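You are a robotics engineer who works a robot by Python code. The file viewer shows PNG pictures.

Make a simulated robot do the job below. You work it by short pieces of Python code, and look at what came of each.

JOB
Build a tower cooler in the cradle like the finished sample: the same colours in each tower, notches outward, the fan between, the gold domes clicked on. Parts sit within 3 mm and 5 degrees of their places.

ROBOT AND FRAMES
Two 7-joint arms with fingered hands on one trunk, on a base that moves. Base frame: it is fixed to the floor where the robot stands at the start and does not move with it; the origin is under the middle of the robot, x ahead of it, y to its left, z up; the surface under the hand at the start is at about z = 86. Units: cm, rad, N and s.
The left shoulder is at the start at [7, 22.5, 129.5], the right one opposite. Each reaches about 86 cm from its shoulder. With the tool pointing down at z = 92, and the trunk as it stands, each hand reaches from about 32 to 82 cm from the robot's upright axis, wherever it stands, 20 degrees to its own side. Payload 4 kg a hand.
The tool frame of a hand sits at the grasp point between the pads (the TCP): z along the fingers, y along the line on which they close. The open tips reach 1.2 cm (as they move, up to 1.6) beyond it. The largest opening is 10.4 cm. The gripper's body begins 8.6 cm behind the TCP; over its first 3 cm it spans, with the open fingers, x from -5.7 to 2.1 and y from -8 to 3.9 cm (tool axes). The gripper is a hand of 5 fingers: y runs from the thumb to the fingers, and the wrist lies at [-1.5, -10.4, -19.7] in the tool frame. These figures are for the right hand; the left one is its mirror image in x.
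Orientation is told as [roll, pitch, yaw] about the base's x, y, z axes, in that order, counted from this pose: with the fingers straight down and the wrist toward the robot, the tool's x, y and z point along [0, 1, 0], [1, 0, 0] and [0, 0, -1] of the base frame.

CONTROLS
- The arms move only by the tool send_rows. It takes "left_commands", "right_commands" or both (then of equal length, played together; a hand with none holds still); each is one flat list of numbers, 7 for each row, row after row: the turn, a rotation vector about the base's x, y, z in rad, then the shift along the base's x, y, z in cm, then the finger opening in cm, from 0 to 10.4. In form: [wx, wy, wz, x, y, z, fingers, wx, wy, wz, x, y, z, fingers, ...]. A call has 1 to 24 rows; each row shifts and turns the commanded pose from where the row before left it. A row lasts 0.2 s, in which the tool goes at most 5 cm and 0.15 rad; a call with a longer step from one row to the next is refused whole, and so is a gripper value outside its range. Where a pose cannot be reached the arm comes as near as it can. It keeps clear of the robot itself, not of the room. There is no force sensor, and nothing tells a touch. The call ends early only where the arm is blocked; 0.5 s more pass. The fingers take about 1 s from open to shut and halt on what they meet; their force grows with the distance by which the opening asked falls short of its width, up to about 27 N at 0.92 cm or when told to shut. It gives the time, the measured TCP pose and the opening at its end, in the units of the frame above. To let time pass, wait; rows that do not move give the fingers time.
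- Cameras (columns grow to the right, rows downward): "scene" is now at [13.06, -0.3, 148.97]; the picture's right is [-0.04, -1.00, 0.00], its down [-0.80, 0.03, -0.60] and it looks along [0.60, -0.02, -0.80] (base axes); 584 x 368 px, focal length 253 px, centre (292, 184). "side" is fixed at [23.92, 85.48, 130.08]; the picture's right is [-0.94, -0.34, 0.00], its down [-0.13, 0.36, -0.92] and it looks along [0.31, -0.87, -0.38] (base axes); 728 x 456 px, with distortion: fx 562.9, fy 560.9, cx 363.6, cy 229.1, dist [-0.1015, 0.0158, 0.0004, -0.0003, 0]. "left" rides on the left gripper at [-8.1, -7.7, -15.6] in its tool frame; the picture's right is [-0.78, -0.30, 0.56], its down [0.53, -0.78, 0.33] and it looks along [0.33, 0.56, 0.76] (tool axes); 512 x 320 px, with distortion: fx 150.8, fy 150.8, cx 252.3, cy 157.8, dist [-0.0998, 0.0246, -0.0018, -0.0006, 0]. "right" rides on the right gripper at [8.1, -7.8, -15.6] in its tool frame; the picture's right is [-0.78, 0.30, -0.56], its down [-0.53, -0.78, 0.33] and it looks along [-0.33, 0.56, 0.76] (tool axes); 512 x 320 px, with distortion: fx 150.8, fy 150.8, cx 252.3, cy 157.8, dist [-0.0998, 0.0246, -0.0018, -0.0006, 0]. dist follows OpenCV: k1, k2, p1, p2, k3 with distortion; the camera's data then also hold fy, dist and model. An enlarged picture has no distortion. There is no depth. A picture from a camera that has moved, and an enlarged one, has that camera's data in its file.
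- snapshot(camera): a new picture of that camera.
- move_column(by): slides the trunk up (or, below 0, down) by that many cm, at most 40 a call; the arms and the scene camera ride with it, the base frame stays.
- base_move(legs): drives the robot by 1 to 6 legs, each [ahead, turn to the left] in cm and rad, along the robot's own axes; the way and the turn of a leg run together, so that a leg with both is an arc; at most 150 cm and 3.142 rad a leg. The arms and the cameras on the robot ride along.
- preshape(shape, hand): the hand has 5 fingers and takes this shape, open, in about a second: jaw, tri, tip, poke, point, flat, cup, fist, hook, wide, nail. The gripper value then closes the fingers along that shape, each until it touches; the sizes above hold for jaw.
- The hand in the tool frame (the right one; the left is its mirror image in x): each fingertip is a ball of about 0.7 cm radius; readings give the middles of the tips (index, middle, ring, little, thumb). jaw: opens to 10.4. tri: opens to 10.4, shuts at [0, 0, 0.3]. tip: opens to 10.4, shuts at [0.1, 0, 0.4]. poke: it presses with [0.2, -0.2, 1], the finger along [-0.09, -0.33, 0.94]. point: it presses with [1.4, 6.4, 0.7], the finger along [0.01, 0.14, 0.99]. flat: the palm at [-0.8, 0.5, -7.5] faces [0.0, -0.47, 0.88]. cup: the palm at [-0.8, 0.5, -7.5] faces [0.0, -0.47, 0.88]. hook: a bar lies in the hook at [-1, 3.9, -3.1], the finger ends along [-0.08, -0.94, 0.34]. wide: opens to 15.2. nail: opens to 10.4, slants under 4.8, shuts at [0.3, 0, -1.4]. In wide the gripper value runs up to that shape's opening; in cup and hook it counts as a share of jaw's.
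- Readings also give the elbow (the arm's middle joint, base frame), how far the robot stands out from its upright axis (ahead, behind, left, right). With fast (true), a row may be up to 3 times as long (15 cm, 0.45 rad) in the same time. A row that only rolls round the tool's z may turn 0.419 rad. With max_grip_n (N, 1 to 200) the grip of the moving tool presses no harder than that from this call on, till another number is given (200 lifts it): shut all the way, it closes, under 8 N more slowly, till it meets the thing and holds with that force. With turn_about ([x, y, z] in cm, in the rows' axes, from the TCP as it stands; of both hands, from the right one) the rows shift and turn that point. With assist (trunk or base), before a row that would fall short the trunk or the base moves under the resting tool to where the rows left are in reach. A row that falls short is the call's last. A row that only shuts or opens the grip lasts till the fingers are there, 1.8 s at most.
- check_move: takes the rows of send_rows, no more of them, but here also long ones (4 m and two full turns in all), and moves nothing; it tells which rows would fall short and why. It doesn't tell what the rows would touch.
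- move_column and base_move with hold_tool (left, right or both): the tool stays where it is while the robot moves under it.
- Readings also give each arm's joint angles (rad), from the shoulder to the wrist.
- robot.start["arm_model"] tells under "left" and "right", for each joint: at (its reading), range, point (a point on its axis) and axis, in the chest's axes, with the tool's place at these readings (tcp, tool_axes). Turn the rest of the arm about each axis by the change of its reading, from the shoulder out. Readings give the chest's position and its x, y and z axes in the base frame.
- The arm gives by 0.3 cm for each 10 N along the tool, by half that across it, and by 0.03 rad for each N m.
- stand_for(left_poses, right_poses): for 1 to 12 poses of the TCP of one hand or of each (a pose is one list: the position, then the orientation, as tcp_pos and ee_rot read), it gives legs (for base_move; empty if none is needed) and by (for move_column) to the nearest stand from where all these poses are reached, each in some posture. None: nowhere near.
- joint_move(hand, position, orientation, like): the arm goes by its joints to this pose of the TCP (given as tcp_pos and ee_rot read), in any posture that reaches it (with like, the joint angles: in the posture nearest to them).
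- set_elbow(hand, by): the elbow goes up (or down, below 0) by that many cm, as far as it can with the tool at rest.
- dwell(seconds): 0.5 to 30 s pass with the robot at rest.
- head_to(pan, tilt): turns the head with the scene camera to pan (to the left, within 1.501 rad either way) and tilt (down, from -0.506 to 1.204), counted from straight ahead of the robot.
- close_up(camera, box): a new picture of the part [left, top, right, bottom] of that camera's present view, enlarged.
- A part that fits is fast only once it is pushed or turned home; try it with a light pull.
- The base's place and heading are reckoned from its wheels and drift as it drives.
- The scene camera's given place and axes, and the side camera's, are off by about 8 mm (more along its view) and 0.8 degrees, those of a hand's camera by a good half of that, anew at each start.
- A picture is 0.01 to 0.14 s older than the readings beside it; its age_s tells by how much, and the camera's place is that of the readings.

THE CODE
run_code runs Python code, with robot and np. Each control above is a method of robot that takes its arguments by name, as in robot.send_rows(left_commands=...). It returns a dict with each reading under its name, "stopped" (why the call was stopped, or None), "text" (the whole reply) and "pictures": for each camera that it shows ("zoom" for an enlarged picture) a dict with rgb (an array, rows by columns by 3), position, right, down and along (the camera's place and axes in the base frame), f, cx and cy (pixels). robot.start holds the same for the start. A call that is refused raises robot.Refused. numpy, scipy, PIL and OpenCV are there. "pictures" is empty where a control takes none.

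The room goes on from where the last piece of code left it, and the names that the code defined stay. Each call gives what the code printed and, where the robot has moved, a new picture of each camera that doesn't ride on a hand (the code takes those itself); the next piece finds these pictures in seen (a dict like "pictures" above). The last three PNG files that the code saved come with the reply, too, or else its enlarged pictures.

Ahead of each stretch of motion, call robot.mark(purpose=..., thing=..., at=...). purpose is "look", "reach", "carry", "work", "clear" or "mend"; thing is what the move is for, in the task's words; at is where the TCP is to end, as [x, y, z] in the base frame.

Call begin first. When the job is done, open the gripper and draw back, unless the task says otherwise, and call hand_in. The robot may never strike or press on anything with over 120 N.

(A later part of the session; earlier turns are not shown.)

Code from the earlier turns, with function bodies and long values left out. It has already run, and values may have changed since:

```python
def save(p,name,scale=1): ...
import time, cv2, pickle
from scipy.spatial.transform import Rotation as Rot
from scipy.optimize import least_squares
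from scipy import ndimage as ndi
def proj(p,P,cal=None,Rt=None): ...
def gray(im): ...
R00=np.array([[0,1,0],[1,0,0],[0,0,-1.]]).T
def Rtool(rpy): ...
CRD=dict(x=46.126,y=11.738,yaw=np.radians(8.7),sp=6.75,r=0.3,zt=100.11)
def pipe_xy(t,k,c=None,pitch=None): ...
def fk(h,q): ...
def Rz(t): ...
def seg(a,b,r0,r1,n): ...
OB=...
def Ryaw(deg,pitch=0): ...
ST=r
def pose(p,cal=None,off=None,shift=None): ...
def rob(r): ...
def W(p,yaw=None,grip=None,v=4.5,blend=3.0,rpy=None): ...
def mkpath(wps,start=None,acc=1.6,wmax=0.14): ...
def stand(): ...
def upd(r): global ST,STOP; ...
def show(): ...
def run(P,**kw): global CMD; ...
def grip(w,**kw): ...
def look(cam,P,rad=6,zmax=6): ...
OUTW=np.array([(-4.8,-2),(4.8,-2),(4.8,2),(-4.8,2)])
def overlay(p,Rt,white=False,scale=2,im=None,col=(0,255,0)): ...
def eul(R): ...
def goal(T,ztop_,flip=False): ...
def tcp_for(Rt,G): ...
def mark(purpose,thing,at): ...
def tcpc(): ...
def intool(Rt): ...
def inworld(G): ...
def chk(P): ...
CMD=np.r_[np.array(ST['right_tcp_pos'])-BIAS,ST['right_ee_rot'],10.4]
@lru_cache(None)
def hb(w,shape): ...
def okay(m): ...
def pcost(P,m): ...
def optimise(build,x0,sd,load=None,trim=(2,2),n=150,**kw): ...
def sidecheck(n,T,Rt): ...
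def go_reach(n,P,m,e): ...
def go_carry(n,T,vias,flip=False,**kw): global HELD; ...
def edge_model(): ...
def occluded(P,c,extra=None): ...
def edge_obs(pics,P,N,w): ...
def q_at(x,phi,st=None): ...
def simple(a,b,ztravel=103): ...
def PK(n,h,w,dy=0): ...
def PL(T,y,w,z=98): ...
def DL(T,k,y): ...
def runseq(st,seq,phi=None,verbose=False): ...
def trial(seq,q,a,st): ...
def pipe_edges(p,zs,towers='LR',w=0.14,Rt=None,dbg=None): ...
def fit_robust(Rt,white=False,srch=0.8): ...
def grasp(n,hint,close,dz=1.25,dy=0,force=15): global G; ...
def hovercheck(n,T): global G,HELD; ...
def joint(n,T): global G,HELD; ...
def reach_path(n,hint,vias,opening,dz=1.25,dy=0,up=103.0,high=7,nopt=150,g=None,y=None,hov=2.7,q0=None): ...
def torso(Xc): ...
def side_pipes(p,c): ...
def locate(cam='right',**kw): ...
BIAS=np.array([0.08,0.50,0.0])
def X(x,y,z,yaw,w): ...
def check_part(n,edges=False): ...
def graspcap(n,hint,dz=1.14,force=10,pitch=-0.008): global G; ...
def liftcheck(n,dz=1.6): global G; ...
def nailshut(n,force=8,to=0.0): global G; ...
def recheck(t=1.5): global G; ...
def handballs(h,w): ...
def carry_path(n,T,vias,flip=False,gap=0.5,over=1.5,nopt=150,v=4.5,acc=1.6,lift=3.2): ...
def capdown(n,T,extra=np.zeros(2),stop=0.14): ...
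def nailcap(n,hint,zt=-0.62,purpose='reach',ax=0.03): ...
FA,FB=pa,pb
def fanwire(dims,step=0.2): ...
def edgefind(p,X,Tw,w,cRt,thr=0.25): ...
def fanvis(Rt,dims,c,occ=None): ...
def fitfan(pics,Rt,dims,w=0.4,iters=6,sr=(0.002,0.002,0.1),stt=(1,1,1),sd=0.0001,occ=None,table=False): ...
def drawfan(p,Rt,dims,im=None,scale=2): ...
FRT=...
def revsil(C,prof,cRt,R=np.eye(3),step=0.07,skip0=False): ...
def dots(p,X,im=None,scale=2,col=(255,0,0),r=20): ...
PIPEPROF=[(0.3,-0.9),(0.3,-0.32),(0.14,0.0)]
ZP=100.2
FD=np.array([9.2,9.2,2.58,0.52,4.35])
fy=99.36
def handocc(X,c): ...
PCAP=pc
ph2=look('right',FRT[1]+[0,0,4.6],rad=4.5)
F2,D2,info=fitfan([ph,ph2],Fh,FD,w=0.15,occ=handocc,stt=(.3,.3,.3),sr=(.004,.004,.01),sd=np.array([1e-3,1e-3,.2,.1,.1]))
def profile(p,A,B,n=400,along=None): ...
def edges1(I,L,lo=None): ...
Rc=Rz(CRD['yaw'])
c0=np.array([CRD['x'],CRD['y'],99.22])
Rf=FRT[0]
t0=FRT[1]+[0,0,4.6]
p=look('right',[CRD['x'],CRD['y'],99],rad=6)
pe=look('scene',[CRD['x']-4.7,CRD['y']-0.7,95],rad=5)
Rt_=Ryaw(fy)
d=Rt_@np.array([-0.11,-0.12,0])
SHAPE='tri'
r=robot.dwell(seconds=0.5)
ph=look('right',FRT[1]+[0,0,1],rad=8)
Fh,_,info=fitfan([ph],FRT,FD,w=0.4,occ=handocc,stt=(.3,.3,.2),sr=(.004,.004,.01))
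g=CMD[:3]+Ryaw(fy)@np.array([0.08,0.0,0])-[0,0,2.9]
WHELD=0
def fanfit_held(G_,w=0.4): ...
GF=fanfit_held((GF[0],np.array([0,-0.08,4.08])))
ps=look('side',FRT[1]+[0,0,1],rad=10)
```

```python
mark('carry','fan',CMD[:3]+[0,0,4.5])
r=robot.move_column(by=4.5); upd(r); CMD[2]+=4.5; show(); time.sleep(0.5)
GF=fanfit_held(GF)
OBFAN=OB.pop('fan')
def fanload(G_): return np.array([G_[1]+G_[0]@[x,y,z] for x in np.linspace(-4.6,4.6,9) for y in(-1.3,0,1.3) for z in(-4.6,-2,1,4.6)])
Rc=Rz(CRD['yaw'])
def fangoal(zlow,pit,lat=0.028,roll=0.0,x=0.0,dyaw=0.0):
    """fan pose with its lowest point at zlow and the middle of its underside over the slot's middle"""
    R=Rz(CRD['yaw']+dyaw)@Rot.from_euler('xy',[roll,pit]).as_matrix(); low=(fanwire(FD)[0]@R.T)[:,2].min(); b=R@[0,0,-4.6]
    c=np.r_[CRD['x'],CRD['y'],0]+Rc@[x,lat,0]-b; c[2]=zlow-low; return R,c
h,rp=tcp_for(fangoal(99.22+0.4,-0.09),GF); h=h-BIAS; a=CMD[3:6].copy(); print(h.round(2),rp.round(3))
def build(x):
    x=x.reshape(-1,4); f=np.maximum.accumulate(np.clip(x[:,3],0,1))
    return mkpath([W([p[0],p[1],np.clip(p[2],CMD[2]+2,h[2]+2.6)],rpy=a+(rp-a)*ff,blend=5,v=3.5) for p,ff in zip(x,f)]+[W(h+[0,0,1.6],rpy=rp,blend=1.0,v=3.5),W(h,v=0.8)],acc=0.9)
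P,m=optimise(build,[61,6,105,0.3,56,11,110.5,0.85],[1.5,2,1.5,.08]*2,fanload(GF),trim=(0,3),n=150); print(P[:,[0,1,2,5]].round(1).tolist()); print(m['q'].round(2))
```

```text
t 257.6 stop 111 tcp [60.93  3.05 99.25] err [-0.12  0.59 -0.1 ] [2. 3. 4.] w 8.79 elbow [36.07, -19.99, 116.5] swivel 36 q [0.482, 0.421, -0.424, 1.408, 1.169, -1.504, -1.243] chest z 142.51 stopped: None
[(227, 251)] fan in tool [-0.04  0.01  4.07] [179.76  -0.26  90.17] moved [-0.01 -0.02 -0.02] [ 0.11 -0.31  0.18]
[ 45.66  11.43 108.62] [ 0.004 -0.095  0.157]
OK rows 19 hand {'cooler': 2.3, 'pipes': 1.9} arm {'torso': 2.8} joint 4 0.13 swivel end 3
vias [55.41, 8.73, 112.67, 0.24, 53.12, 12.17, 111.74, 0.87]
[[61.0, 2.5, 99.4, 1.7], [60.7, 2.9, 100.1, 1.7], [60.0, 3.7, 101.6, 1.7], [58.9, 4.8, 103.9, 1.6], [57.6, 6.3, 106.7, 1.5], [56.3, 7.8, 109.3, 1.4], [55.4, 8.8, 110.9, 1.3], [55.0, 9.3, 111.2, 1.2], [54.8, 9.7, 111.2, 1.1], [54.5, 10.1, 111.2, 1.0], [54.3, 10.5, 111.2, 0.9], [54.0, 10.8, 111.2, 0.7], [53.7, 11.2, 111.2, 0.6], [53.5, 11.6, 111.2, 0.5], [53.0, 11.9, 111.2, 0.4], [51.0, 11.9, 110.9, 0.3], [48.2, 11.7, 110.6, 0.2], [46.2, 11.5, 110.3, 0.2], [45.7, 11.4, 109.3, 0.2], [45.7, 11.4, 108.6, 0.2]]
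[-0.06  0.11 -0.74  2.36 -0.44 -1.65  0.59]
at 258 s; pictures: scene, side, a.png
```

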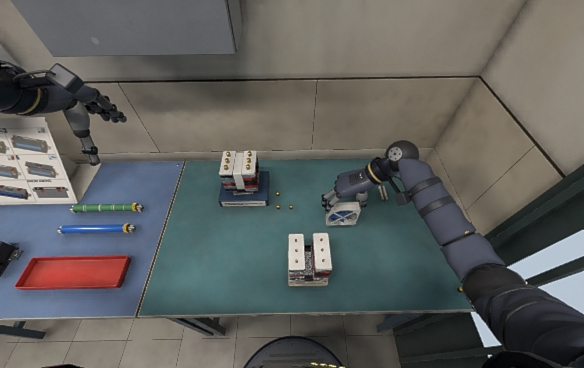

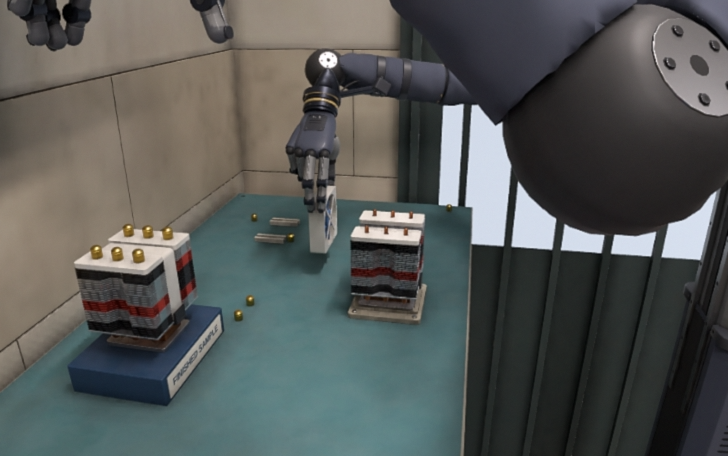

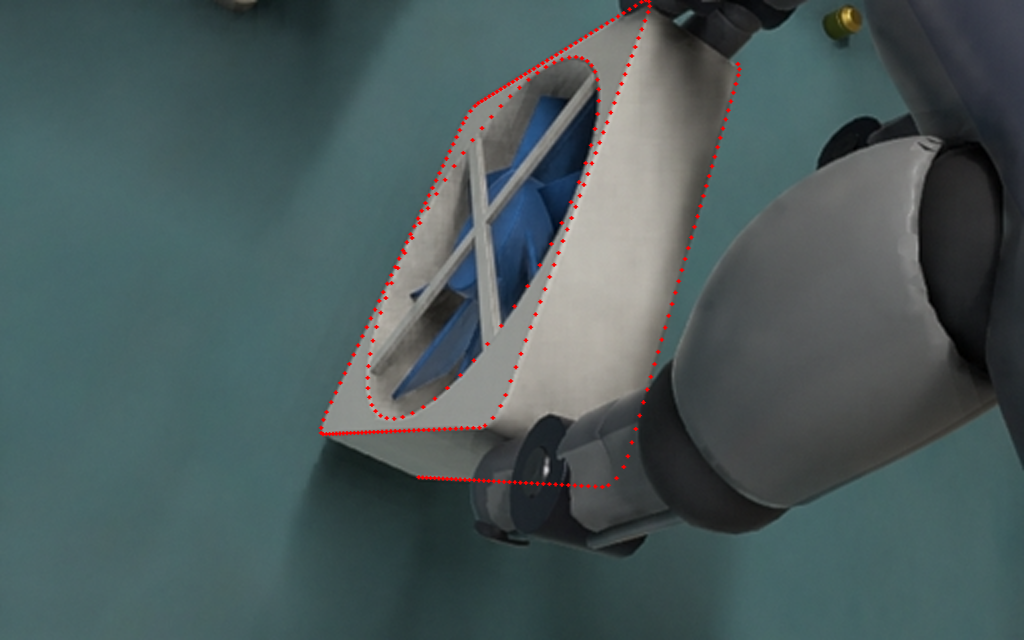

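```python
if okay(m) and chk(P):
    mark('carry','fan',P[-1]); run(P); time.sleep(1.0)
GF=fanfit_held(GF); F=inworld(GF)
ph=look('right',[CRD['x'],CRD['y']+2,99.5],rad=7); im=overlay(ph,goal('L',99.22),True,im=drawfan(ph,F,FD))
for kk in(-1,0,1):
    C=np.r_[pipe_xy('L',kk),ZP]; im=dots(ph,C+revsil(C,PIPEPROF,pose(ph),skip0=True)[0],im,col=(0,255,255),r=12)
save(im,'a.png')
ps=look('side',[CRD['x'],CRD['y'],102],rad=10); save(drawfan(ps,F,FD),'b.png')
pc=look('scene',[CRD['x']-3,CRD['y'],100],rad=5); save(pc,'c.png',2)
```

```text
t 261.8 stop 112 tcp [ 45.51  11.98 108.68] err [-0.15  0.55  0.06] [-2. -5.  2.] w 8.74 elbow [23.13, -15.37, 110.22] swivel 14 q [0.075, 0.227, -0.864, 2.353, -0.368, -1.726, 0.764] chest z 142.47 stopped: None
[(224, 252)] fan in tool [ 0.04 -0.02  4.2 ] [-178.97   -0.11   90.51] moved [ 0.08 -0.04  0.14] [-0.16  1.27  0.34]
at 262 s; pictures: scene, side, a.png, b.png, c.png
```

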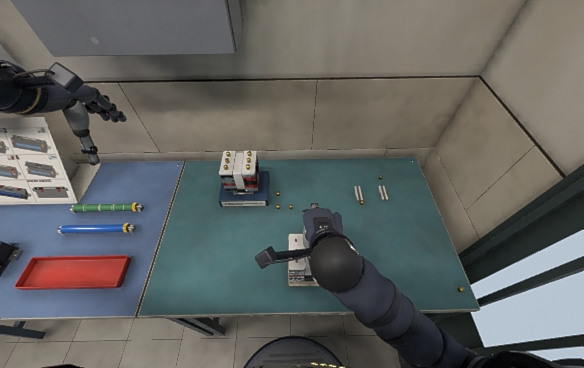

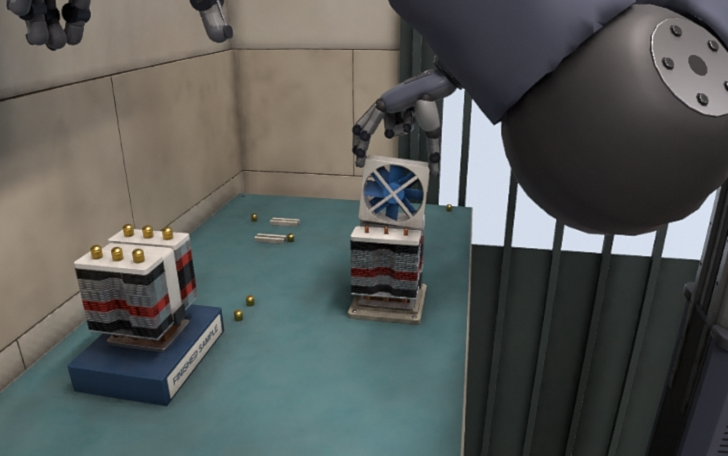

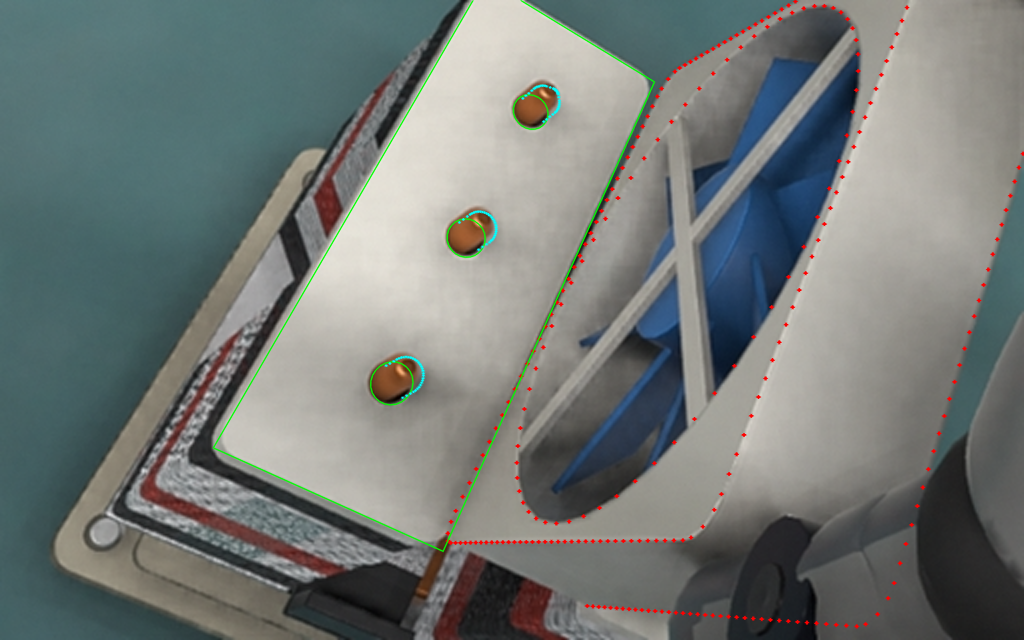

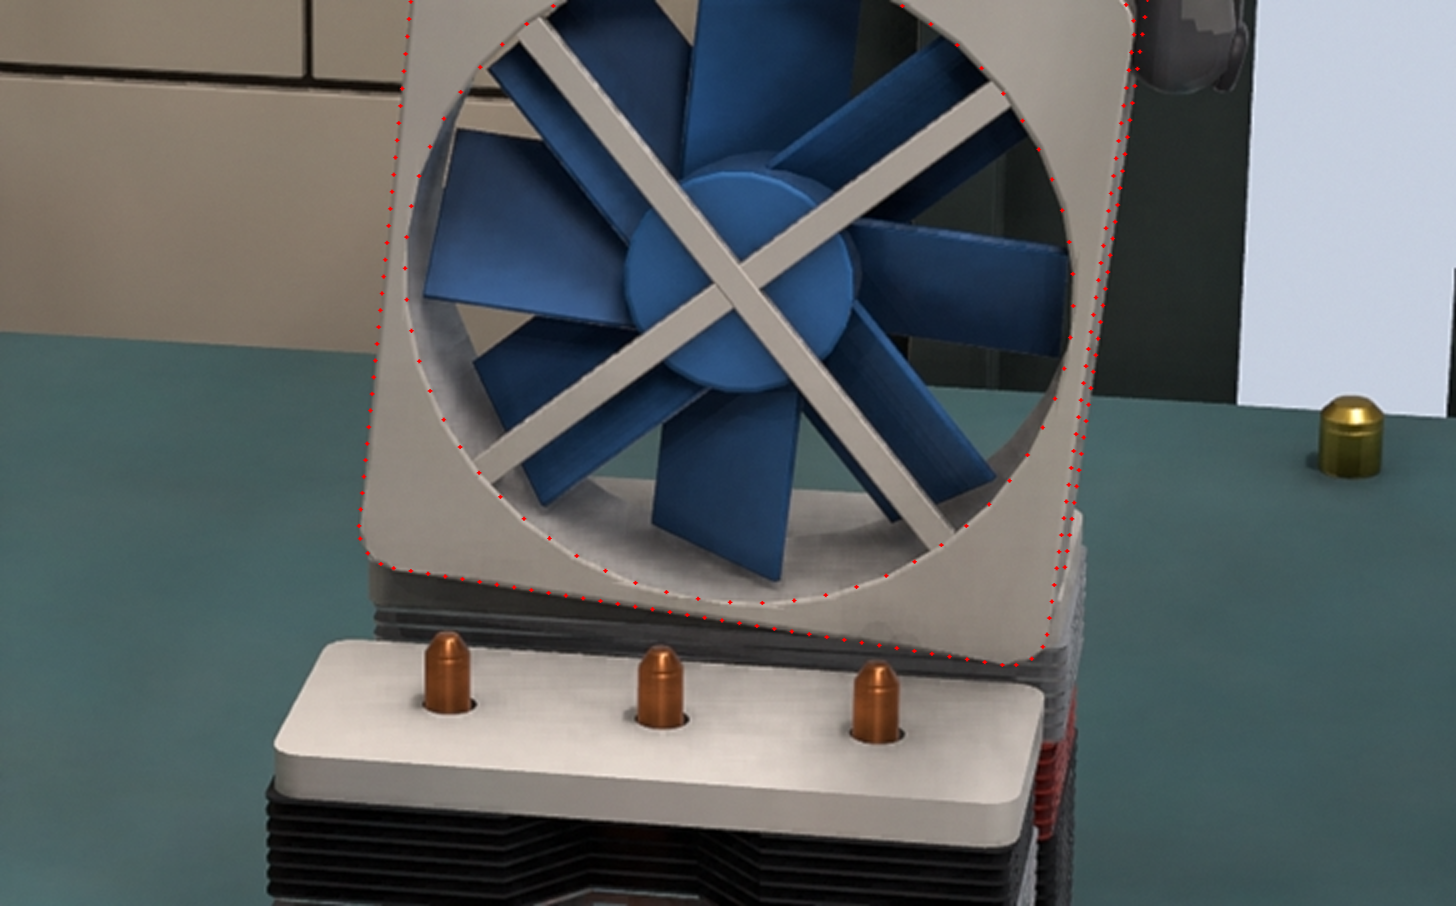

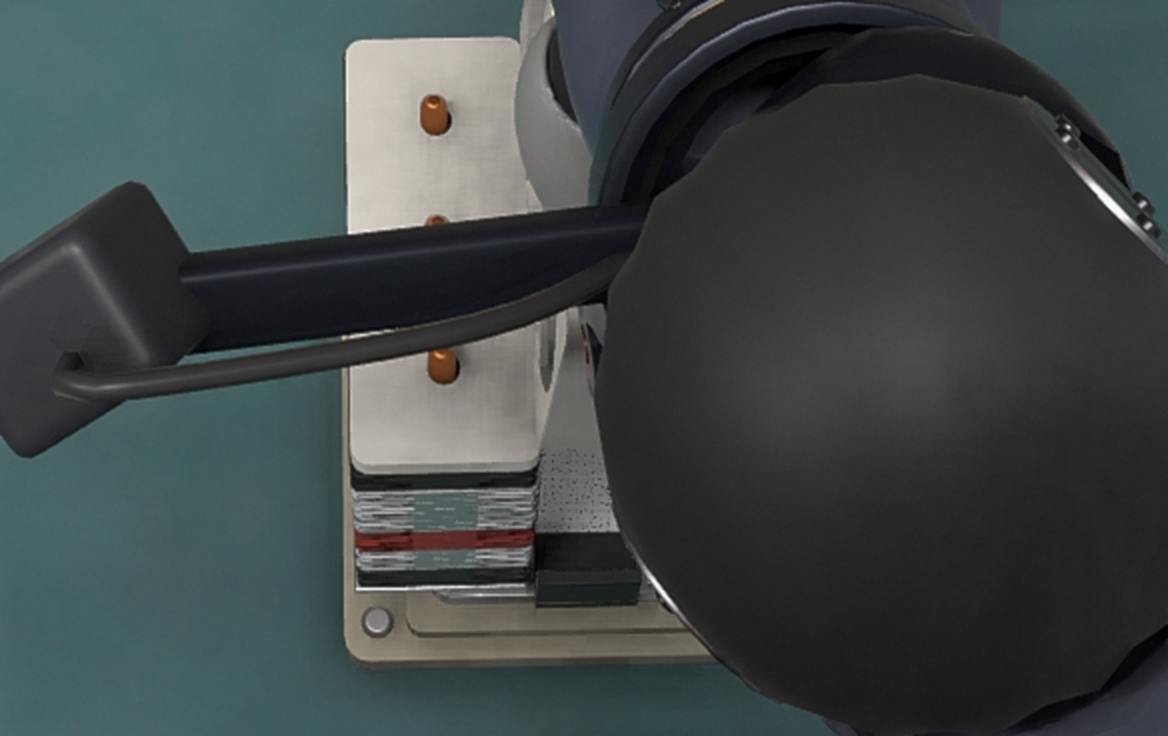

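```python
CAP={'L':np.array([0,-0.025,0.]),'R':np.array([0.05,0.075,0.])}; ZC=99.22; DONE={}
def capwire():
    P=[];T=[]
    for a,b in zip(OUTW,np.roll(OUTW,-1,0)):
        L=np.linalg.norm(b-a); d=(b-a)/L
        for s in np.arange(0.55,L-0.5,0.17): P.append([*(a+d*s),0]); T.append([*d,0])
    return np.array(P),np.array(T)
CW=capwire()
def boxocc(X,c,Rt,half):
    R,t=Rt; o=(X-t)@R; d=(c-X)@R; d=np.where(np.abs(d)<1e-9,1e-9,d); t1=(-np.array(half)-o)/d; t2=(np.array(half)-o)/d
    lo=np.minimum(t1,t2).max(1); hi=np.maximum(t1,t2).min(1); return (hi>lo)&(hi>0.0)&(lo<1)
def ballocc(X,c,B,pad=0.2):
    d=c-X; L=np.linalg.norm(d,axis=1); d=d/L[:,None]; v=B[None,:,:3]-X[:,None]; s=(v*d[:,None]).sum(2)
    return ((np.linalg.norm(v-s[...,None]*d[:,None],axis=2)<B[:,3]+pad)&(s>0)&(s<L[:,None])).any(1)
def armballs():
    st=stand(); Rb=Rz(st[2]); tb=np.array([st[0],st[1],129.5+st[3]]); p,R,Pj,A=fk('right',np.array(ST['right_joint angles'])); B=np.vstack([seg(Pj[1],Pj[3],7,7,6),seg(Pj[3],Pj[5],5.5,4.6,12)]); B[:,:3]=B[:,:3]@Rb.T+tb; return B
def joint(pics,obj=None,wire=None,w=0.25,iters=5,osig=(.03,.03,.03,.3,.3,.3),block=None,extra_occ=None,thr=0.3,draw=True,usehand=True,wmin=0.07):
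    """fits camera offsets, caps, cooler and one object; wire(Rt,cRt)-> local points, local tangents"""
    cams=sorted({p['cam'] for p in pics}); nc=len(cams); keys={c:[(p['stop'],c) for p in pics if p['cam']==c][0] for c in cams}; base={id(p):pose(p) for p in pics}; tc=tcpc()[1]
    sig=np.r_[osig,[.05,.05,.008]*2,[.04,.04,.002],np.ravel([[.003]*3+[.2]*3 if c=='right' else [1e-4]*3+[.04]*3 for c in cams])]; x=np.zeros(len(sig)); o0=obj or (np.eye(3),np.zeros(3))
    def cam(p,x):
        o=x[15+6*cams.index(p['cam']):][:6]; dR=Rot.from_rotvec(o[:3]).as_matrix(); R,t=base[id(p)]; return dR@R,tc+dR@(t-tc)+o[3:]
    def frames(x):
        c=dict(x=CRD['x']+x[12],y=CRD['y']+x[13],yaw=CRD['yaw']+x[14]); Rc=Rz(c['yaw']); F={'obj':(Rot.from_rotvec(x[:3]).as_matrix()@o0[0],o0[1]+x[3:6])}
        for i,T in enumerate('LR'):
            v=CAP[T]+x[6+3*i:9+3*i]; F[T]=(Rz(c['yaw']+v[2]),np.r_[pipe_xy(T,0,c),ZC]+Rc@[v[0],v[1],0])
            for k in(-1,0,1): F[T,k]=(np.eye(3),np.r_[pipe_xy(T,k,c),ZP])
        return F
    Rh,th=tcpc(); HB=hb(round(float(max(CMD[6],WHELD)),1),SHAPE).copy(); own=HB[:,0]<3; HB[:,:3]=th+HB[:,:3]@Rh.T; AB=armballs()
    for it in range(iters):
        F=frames(x); obs=[]
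        for p in pics:
            cRt=cam(p,x); c=cRt[1]; items=[(T,*CW,0.6) for T in 'LR']
            for T in 'LR':
                for k in(-1,0,1):
                    if (T,k) in DONE: P_,T_=revsil(F[T,k][1]+[0,0,DONE[T,k]-ZP],DOMEPROF,cRt,step=0.1,skip0=True); items.append(((T,k),P_+[0,0,DONE[T,k]-ZP],T_,0.4))
                    else: items.append(((T,k),*revsil(F[T,k][1],PIPEPROF,cRt,skip0=True),1.0))
            if obj is not None: items.append(('obj',*wire(F['obj'],cRt),0.8))
            for name,P_,T_,wt in items:
                R,t=F[name]; X=t+P_@R.T; vis=np.ones(len(X),bool)
                if name!='obj' or usehand: vis&=~ballocc(X,c,HB[own] if p['cam']=='right' else np.vstack([HB,AB]))
                if name!='obj' and block is not None: vis&=~block(X,c,F['obj'])
                if name in('L','R','obj'):
                    for T in 'LR':
                        vis&=~ballocc(X,c,np.array([[*pipe_xy(T,k),z,0.65 if (T,k) in DONE else 0.3] for k in(-1,0,1) for z in((99.6,100,100.3) if (T,k) in DONE else (99.5,99.9))]),0.1) if name!='obj' else True
                        if name=='obj': vis&=~boxocc(X,c,(F[T][0],F[T][1]-[0,0,4.5]),(4.8,2.0,4.55))
                if extra_occ is not None: vis&=~extra_occ(name,X,c,p)
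                if vis.sum()<2: continue
                ok,m=edgefind(p,X[vis],T_[vis]@R.T,w,cRt,thr)
                if ok.any(): obs.append((p,name,P_[vis][ok],m[ok]@cRt[0],wt))
        def res(x):
            F=frames(x); C={id(p):cam(p,x) for p in pics}
            return [((F[n][1]+P_@F[n][0].T-C[id(p)][1])*(m@C[id(p)][0].T)).sum(1) for p,n,P_,m,wt in obs]
        so=least_squares(lambda x:np.r_[np.concatenate([rob(r/(0.008+w*0.1))*o[4]*0.5 for r,o in zip(res(x),obs)]),x/sig],x,x_scale=sig); x=so.x; w=max(wmin,w*0.65)
    F=frames(x); stat={}
    for r,o in zip(res(x),obs):
        k=(o[0]['cam'],o[1] if isinstance(o[1],str) else 'pipe'); s=stat.setdefault(k,[0,0]); s[0]+=int((np.abs(r)<0.025).sum()); s[1]+=len(r)
    ims=[]
    for p in pics:
        im=cv2.resize(p['rgb'],None,fx=2,fy=2,interpolation=cv2.INTER_CUBIC); q=dict(p)
        for r,o in zip(res(x),obs):
            if o[0] is p:
                uv=(proj(p,F[o[1]][1]+o[2]@F[o[1]][0].T,Rt=cam(p,x))+.5)*2-.5
                for u,rr in zip(uv,r): cv2.circle(im,tuple(int(round(v*16)) for v in u),18,(0,255,0) if abs(rr)<0.025 else (255,0,0),-1,cv2.LINE_AA,4)
        ims.append(im)
    print({k[0]+' '+k[1]:tuple(v) for k,v in stat.items()}); print('caps',x[6:12].round(3),'cooler',x[12:15].round(3),{c:x[18+6*i:21+6*i].round(3).tolist() for i,c in enumerate(cams)})
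    out=dict(F=F,x=x,ims=ims,stat=stat,sd=np.sqrt(np.diag(np.linalg.inv(so.jac.T@so.jac))))
    if 'right' in cams:
        o=x[15+6*cams.index('right'):][:6]; dR=Rot.from_rotvec(o[:3]).as_matrix(); out['tcp']=(dR@Rh,th+o[3:])
    return out
def fanw(Rt,cRt):
    P_,T_,N_,F_=fanwire(FD); v=fanvis(Rt,FD,cRt[1]); return P_[v],T_[v]
FD=np.array([9.2,9.2,2.59,0.54,4.365])
def fanjoint(F,w=0.25):
    pics=[look('right',[CRD['x'],CRD['y']+3,99.5],rad=5),look('right',F[1]+[0,0,1],rad=8),look('side',[CRD['x'],CRD['y'],max(F[1][2]-1,99)],rad=11),look('scene',[CRD['x']-1,CRD['y']+1,100],rad=5)]
    J=joint(pics,F,fanw,w=w,block=lambda X,c,o:boxocc(X,c,o,(4.65,1.35,4.65))); R,t=J['F']['obj']; RL,tL=J['F']['L']; J['pics']=pics
    for nm,v in (('near bottom',[-4.1,1.295,-4.6]),('far bottom',[4.1,1.295,-4.6]),('near top',[-4.1,1.295,4.6]),('far top',[4.1,1.295,4.6])):
        v=np.array(v); v[0]*=np.sign(R[:,0]@RL[:,0]); v[1]*=np.sign(R[:,1]@RL[:,1]); q=RL.T@(t+R@v-tL); print(nm,'along %.2f  gap to left cap %.3f  above caps %.2f'%(q[0],-2-q[1],q[2]))
    print('fan rpy in cooler',eul(Rz(-CRD['yaw'])@R),'sd',J['sd'][:6].round(3)); return J
J=fanjoint(F)
for im,nm in zip([J['ims'][0],J['ims'][2],J['ims'][3]],'abc'): save(im,nm+'.png')
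```

```text
Traceback (most recent call last):
  File "code120", line 76, in fanjoint
    J=joint(pics,F,fanw,w=w,block=lambda X,c,o:boxocc(X,c,o,(4.65,1.35,4.65))); R,t=J['F']['obj']; RL,tL=J['F']['L']; J['pics']=pics
  File "code120", line 31, in joint
    F=frames(x); obs=[]
  File "code120", line 26, in frames
    v=CAP[T]+x[6+3*i:9+3*i]; F[T]=(Rz(c['yaw']+v[2]),np.r_[pipe_xy(T,0,c),ZC]+Rc@[v[0],v[1],0])
                                                           ~~~~~~~^^^^^^^
  File "code10", line 5, in pipe_xy
    return np.array([c['x'],c['y']])+k*pitch*u+(1 if t=='L' else -1)*c['sp']/2*v
                                                                     ~^^^^^^
KeyError: 'sp'
at 262 s; pictures: 1041_zoom.png, 1042_zoom.png, 1043_zoom.png
```

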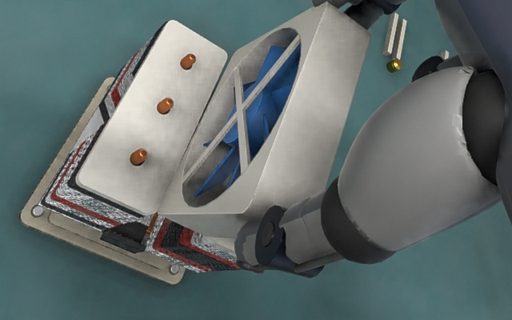

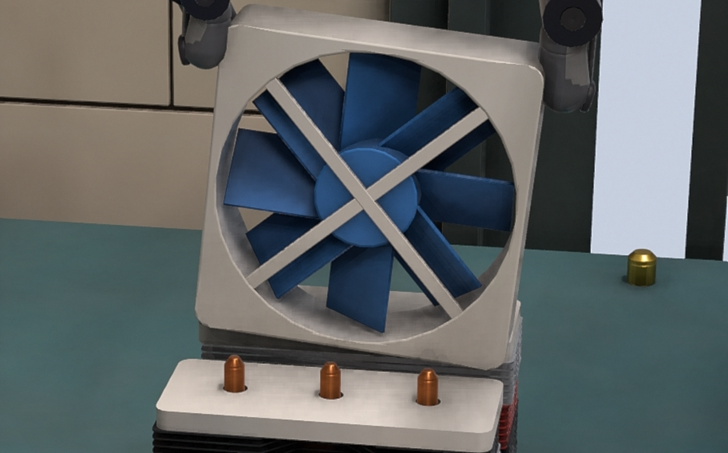

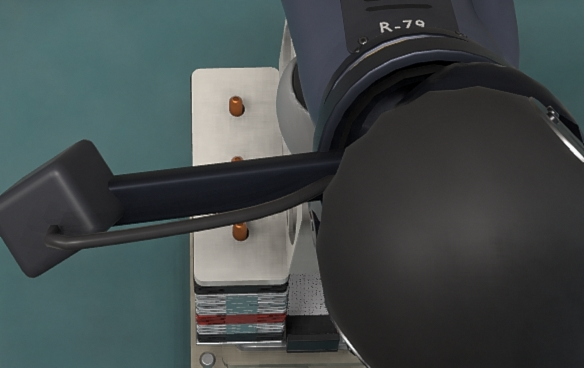

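```python
_pxy=pipe_xy
def pipe_xy(T,k,c=None): return _pxy(T,k,{**CRD,**(c or {})})
print(CRD)
J=fanjoint(F)
for im,nm in zip([J['ims'][0],J['ims'][2],J['ims'][3]],'abc'): save(im,nm+'.png')
```

```text
{'x': np.float64(46.54815704072581), 'y': np.float64(11.998902358177054), 'yaw': np.float64(0.15391621353995), 'sp': 6.8, 'r': 0.3, 'zt': 100.11}
{'right L': (202, 234), 'right pipe': (178, 194), 'right obj': (345, 397), 'right R': (9, 15), 'side L': (121, 123), 'side R': (9, 11), 'side pipe': (143, 150), 'side obj': (193, 281), 'scene L': (54, 61), 'scene pipe': (29, 30)}
caps [-0.024 -0.005 -0.006  0.001 -0.    -0.002] cooler [-0.005  0.006 -0.001] {'right': [0.031, -0.066, -0.062], 'scene': [0.013, -0.02, 0.001], 'side': [-0.009, 0.019, 0.001]}
near bottom along -4.25  gap to left cap -0.064  above caps 0.29
far bottom along 3.92  gap to left cap -0.104  above caps 1.06
near top along -5.11  gap to left cap 0.080  above caps 9.44
far top along 3.05  gap to left cap 0.039  above caps 10.22
fan rpy in cooler [ 0.87 -5.42 -0.11] sd [0.002 0.001 0.002 0.024 0.027 0.008]
at 262 s; pictures: a.png, b.png, c.png
```

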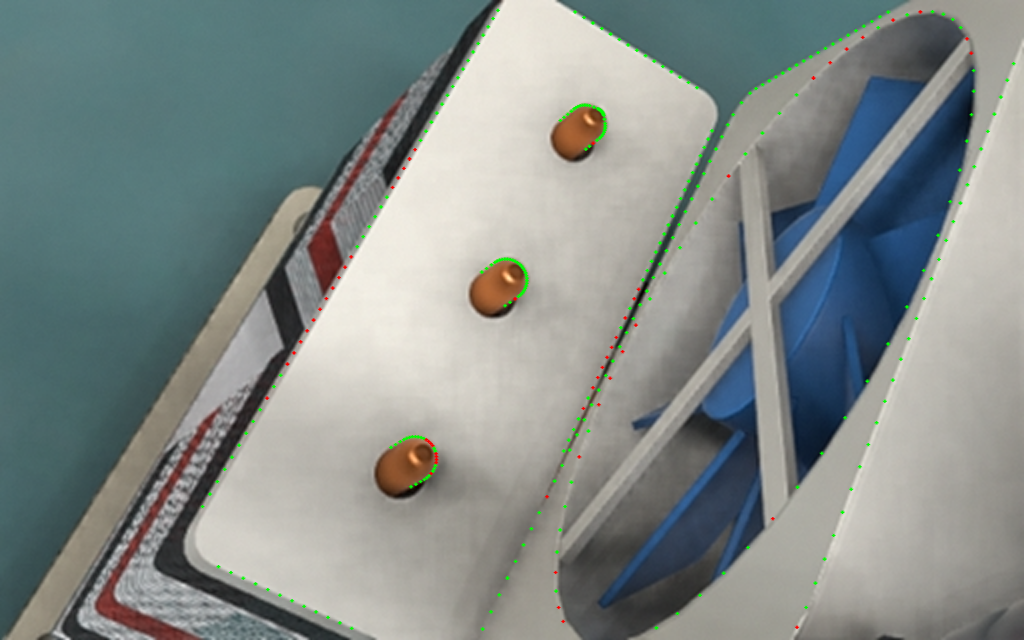

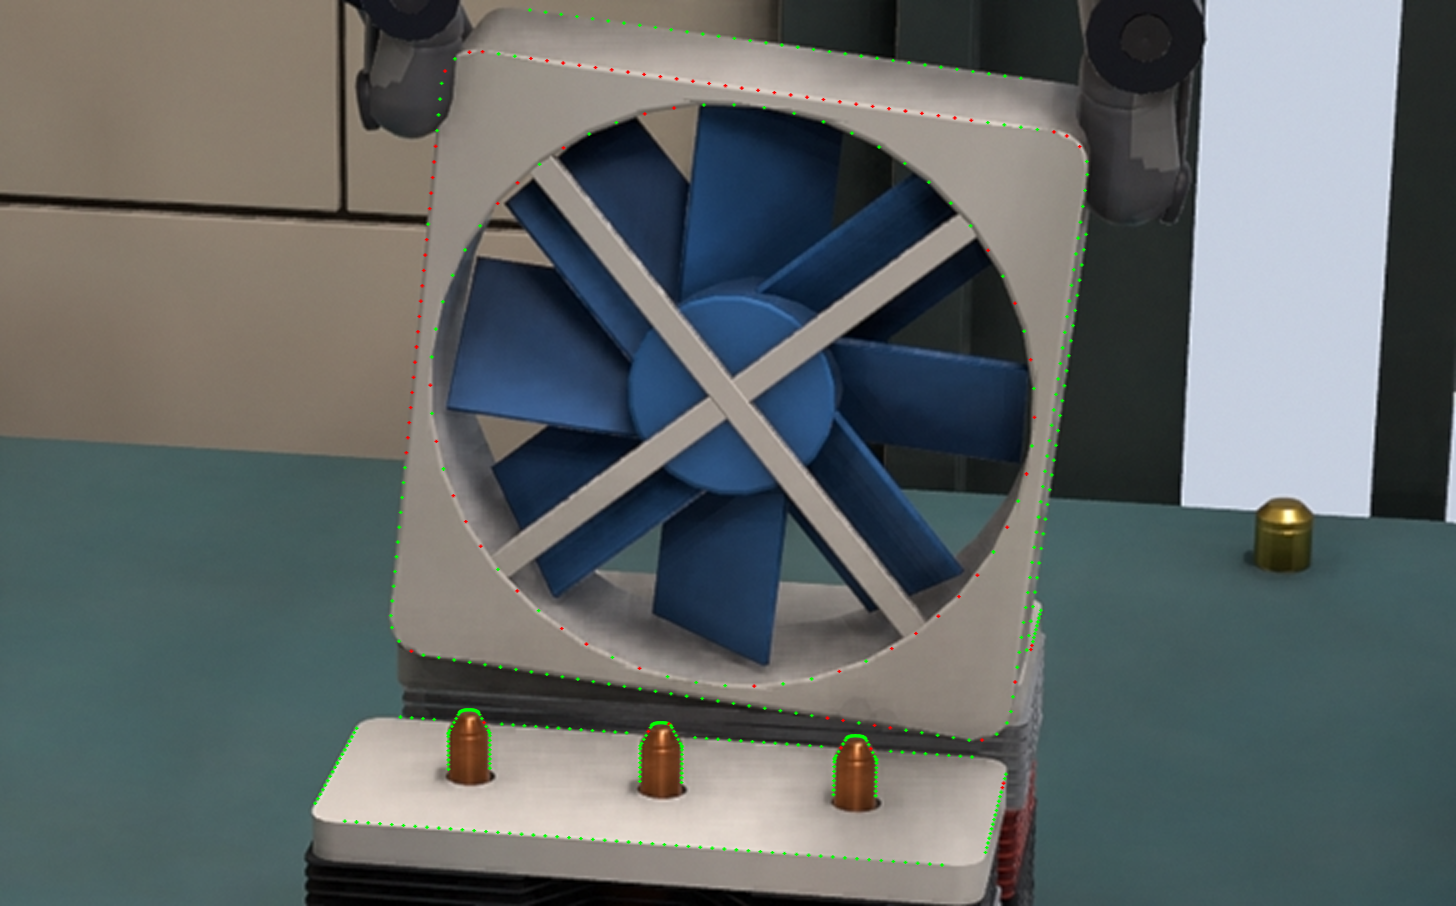

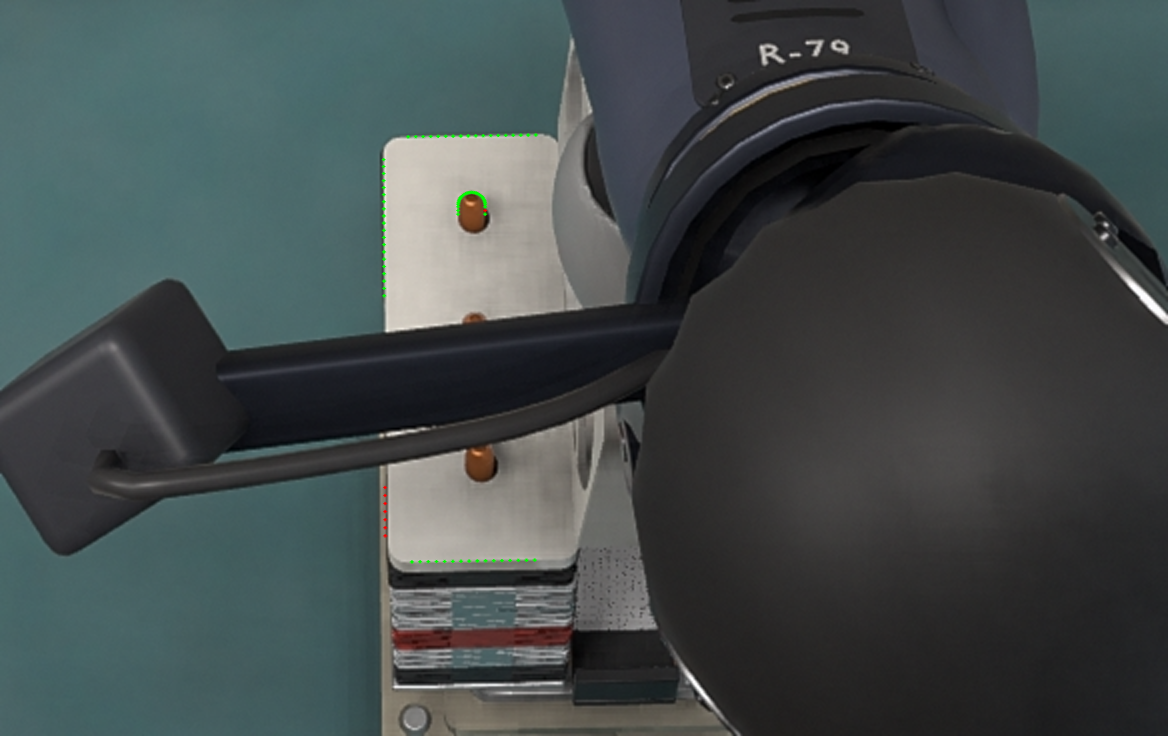

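```python
def fanmove(J,zlow,pit,lat,steps=None,gain=1.0):
    global GF
    Rh,th=J['tcp']; Fo=J['F']['obj']; GF=(Rh.T@Fo[0],Rh.T@(Fo[1]-th)); out=[CMD.copy()]
    for z,pt in (steps or [])+[(zlow,pit)]:
        Rg=fangoal(z,pt,lat); dR=Rg[0]@Fo[0].T; t2=Rg[1]+dR@(th-Fo[1]); out.append(np.r_[CMD[:3]+(t2-th),Rot.from_matrix(dR@Rtool(CMD[3:6])@R00.T).as_euler('xyz'),CMD[6]])
    return np.array(out)
RL,tL=J['F']['L']; print('left cap inner edge at', (Rc.T@(tL-[CRD['x'],CRD['y'],0]))[1]-2)
P=fanmove(J,99.22+0.10,-0.094,0.03,steps=[(99.22+0.25,-0.094)]); print(P.round(3))
mark('carry','fan',P[-1]); run(P); time.sleep(0.8)
J=fanjoint(inworld(GF))
for im,nm in zip([J['ims'][0],J['ims'][2]],'ab'): save(im,nm+'.png')
save(look('scene',[CRD['x']-4,CRD['y'],100],rad=2),'c.png',2)
```

```text
left cap inner edge at 1.3764749093283841
[[ 45.659  11.425 108.618   0.004  -0.095   0.157   8.   ]
 [ 45.866  11.452 108.597  -0.011  -0.094   0.159   8.   ]
 [ 45.866  11.452 108.447  -0.011  -0.094   0.159   8.   ]]
t 262.4 stop 113 tcp [ 45.81  11.94 108.3 ] err [-0.06  0.49 -0.15] [ 3. -2.  2.] w 8.71 elbow [23.34, -15.19, 110.17] swivel 14 q [0.08, 0.223, -0.862, 2.34, -0.367, -1.724, 0.759] chest z 142.47 stopped: None
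{'right L': (221, 252), 'right pipe': (168, 192), 'right obj': (325, 395), 'right R': (14, 18), 'side L': (121, 123), 'side R': (18, 18), 'side pipe': (115, 150), 'side obj': (184, 275), 'scene L': (53, 59), 'scene pipe': (29, 30)}
caps [-0.021 -0.022 -0.002  0.014 -0.    -0.001] cooler [-0.009  0.008 -0.002] {'right': [0.042, 0.058, 0.121], 'scene': [0.018, -0.027, 0.004], 'side': [-0.012, 0.017, 0.017]}
near bottom along -3.97  gap to left cap 0.037  above caps 0.08
far bottom along 4.20  gap to left cap -0.045  above caps 0.84
near top along -4.81  gap to left cap 0.088  above caps 9.25
far top along 3.36  gap to left cap 0.006  above caps 10.00
fan rpy in cooler [ 0.27 -5.26  0.39] sd [0.002 0.001 0.002 0.024 0.027 0.009]
at 262 s; pictures: scene, side, a.png, b.png, c.png
```

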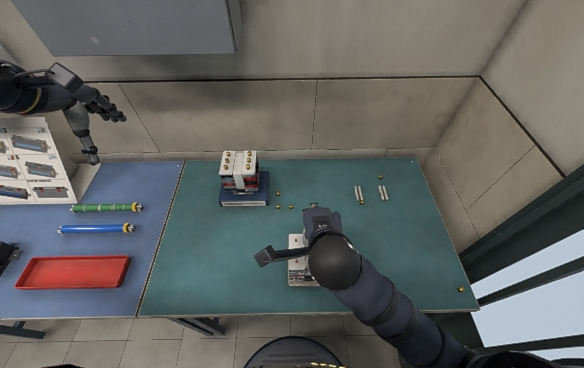

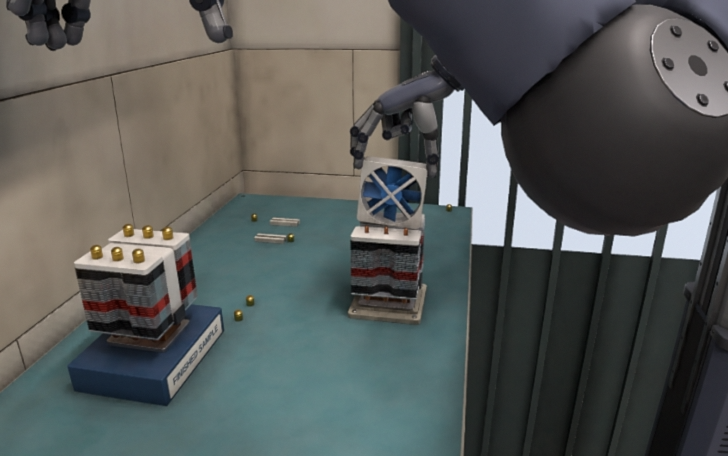

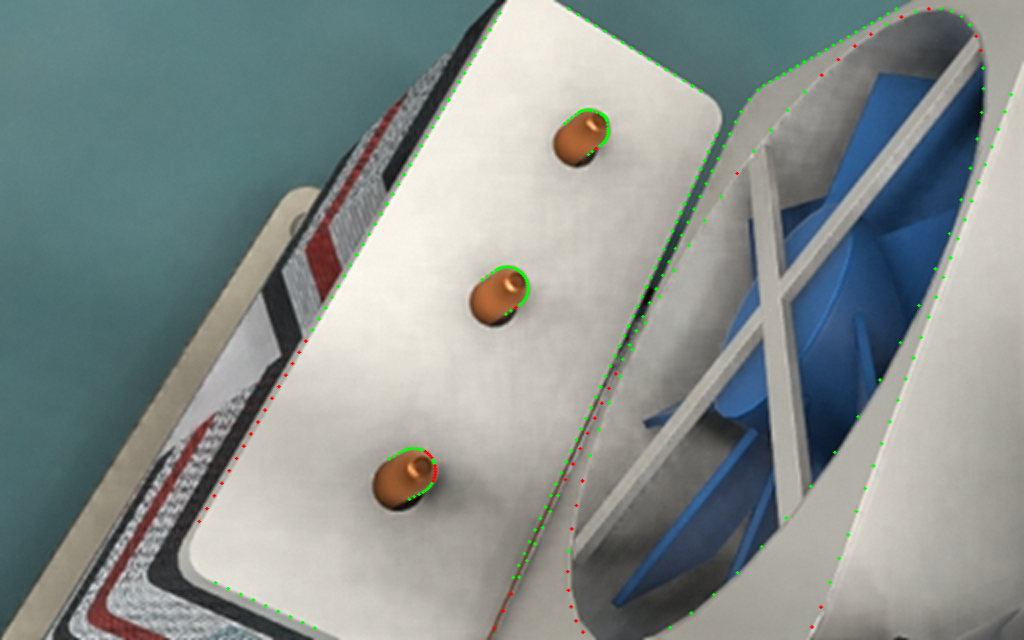

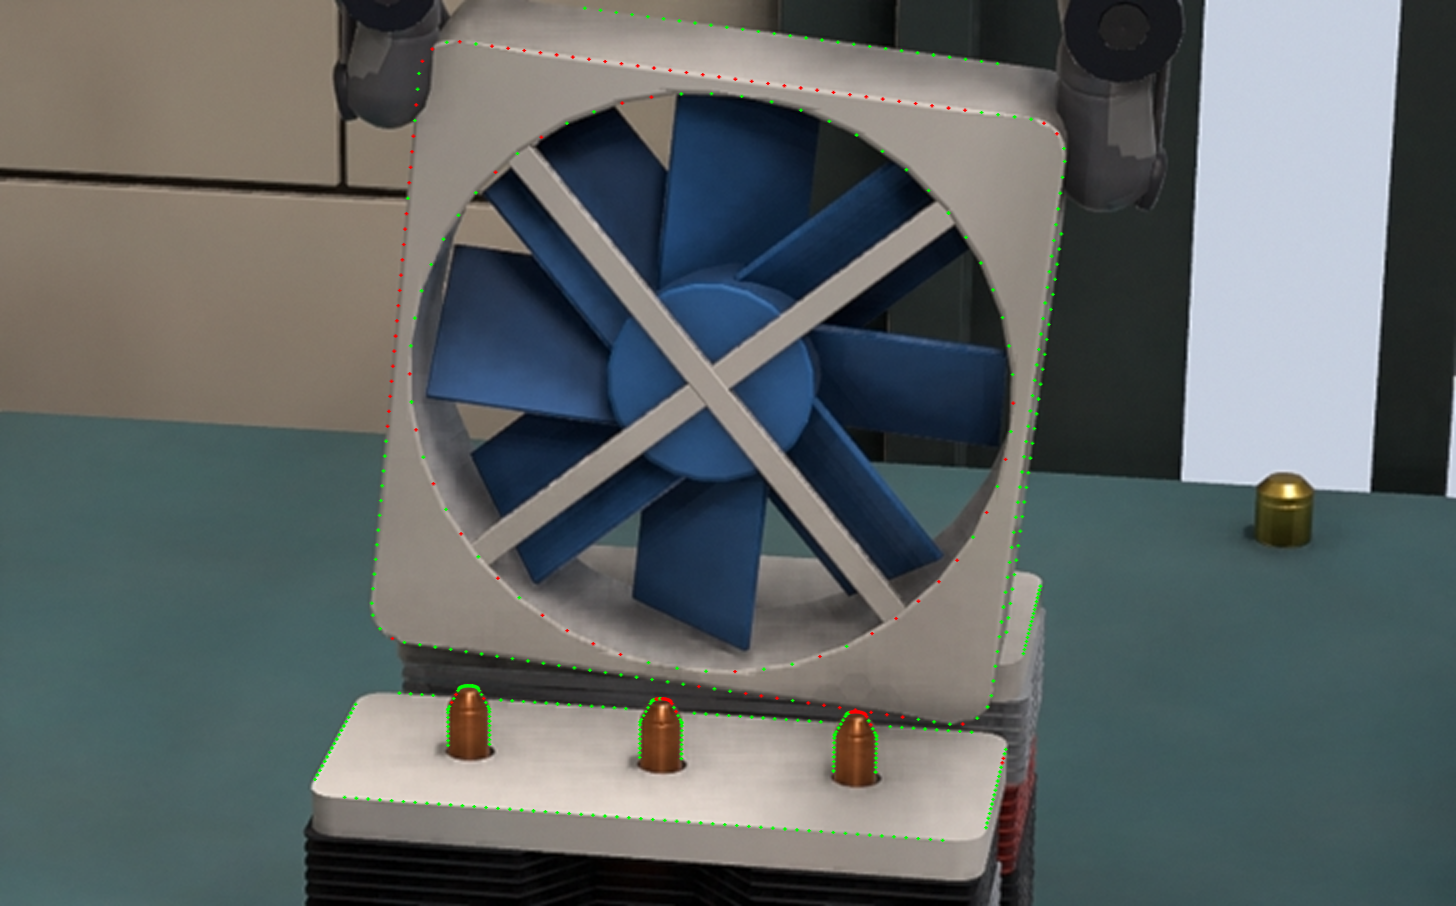

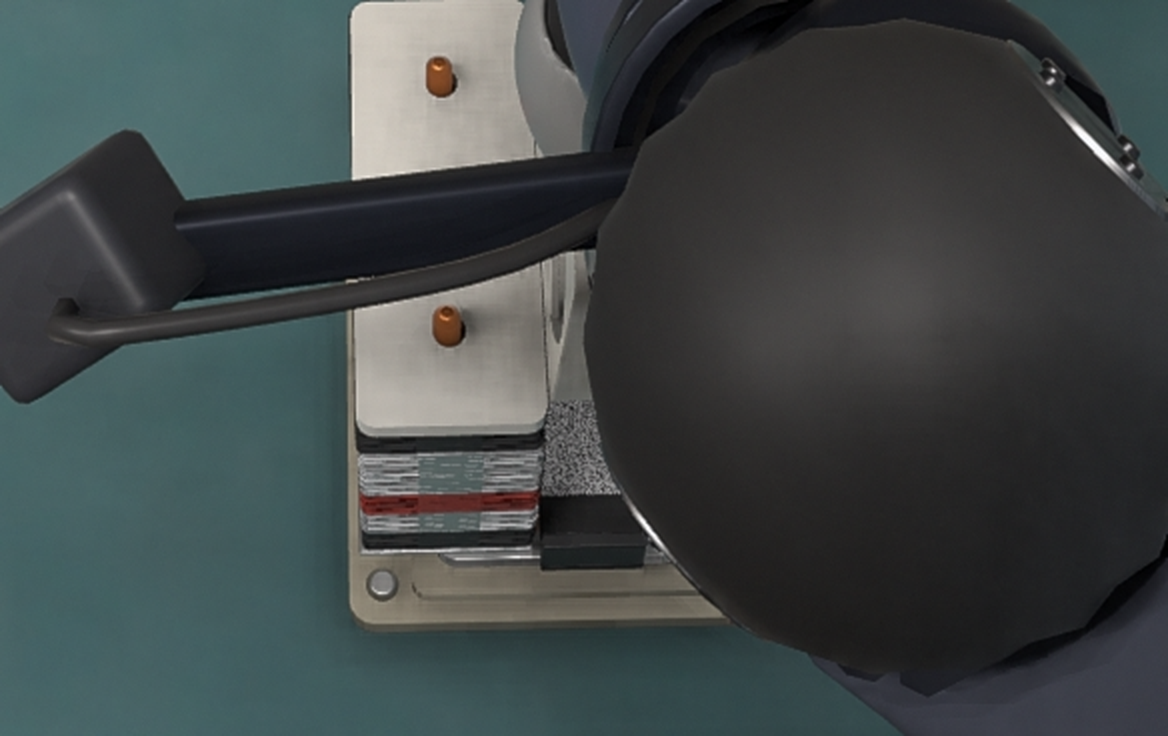

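```python
P=np.array([CMD]*4); P[1,2]-=0.2; P[2,2]-=0.4; P[3,2]-=0.62
for i,f in ((1,0.3),(2,0.7),(3,1)):
    P[i,5]-=np.radians(0.45)*f; P[i,:3]+=Rc@[0,-0.038*f,0]
Rh,th=J['tcp']; Fo=J['F']['obj']; GF=(Rh.T@Fo[0],Rh.T@(Fo[1]-th))
mark('carry','fan',P[-1]); run(P); time.sleep(0.7)
GF2=fanfit_held(GF,0.3); J=fanjoint(inworld(GF2))
for im,nm in zip([J['ims'][0],J['ims'][2]],'ab'): save(im,nm+'.png')
save(look('scene',[CRD['x']-4,CRD['y'],100],rad=2),'c.png',2)
```

```text
t 263.3 stop 114 tcp [ 45.77  11.91 107.77] err [-0.1   0.5  -0.06] [ 6. -2.  3.] w 8.7 elbow [23.31, -15.44, 110.41] swivel 14 q [0.07, 0.229, -0.862, 2.328, -0.375, -1.709, 0.771] chest z 142.54 stopped: None
[(233, 251)] fan in tool [-0.05 -0.02  4.23] [-179.07   -0.26   89.72] moved [-0.04  0.01  0.04] [ 0.08 -0.01 -0.38]
{'right L': (230, 260), 'right pipe': (171, 194), 'right obj': (322, 363), 'right R': (10, 16), 'side L': (122, 123), 'side R': (18, 18), 'side pipe': (145, 150), 'side obj': (167, 242), 'scene L': (59, 59), 'scene pipe': (29, 30)}
caps [-0.024 -0.024  0.     0.002 -0.    -0.001] cooler [-0.005  0.018 -0.001] {'right': [0.074, -0.001, 0.045], 'scene': [0.005, -0.023, -0.004], 'side': [-0.004, 0.005, 0.006]}
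near bottom along -3.98  gap to left cap 0.102  above caps -0.52
far bottom along 4.18  gap to left cap 0.069  above caps 0.24
near top along -4.83  gap to left cap 0.170  above caps 8.64
far top along 3.33  gap to left cap 0.137  above caps 9.40
fan rpy in cooler [ 0.4  -5.3   0.17] sd [0.002 0.001 0.002 0.024 0.027 0.01 ]
at 263 s; pictures: scene, side, a.png, b.png, c.png
```

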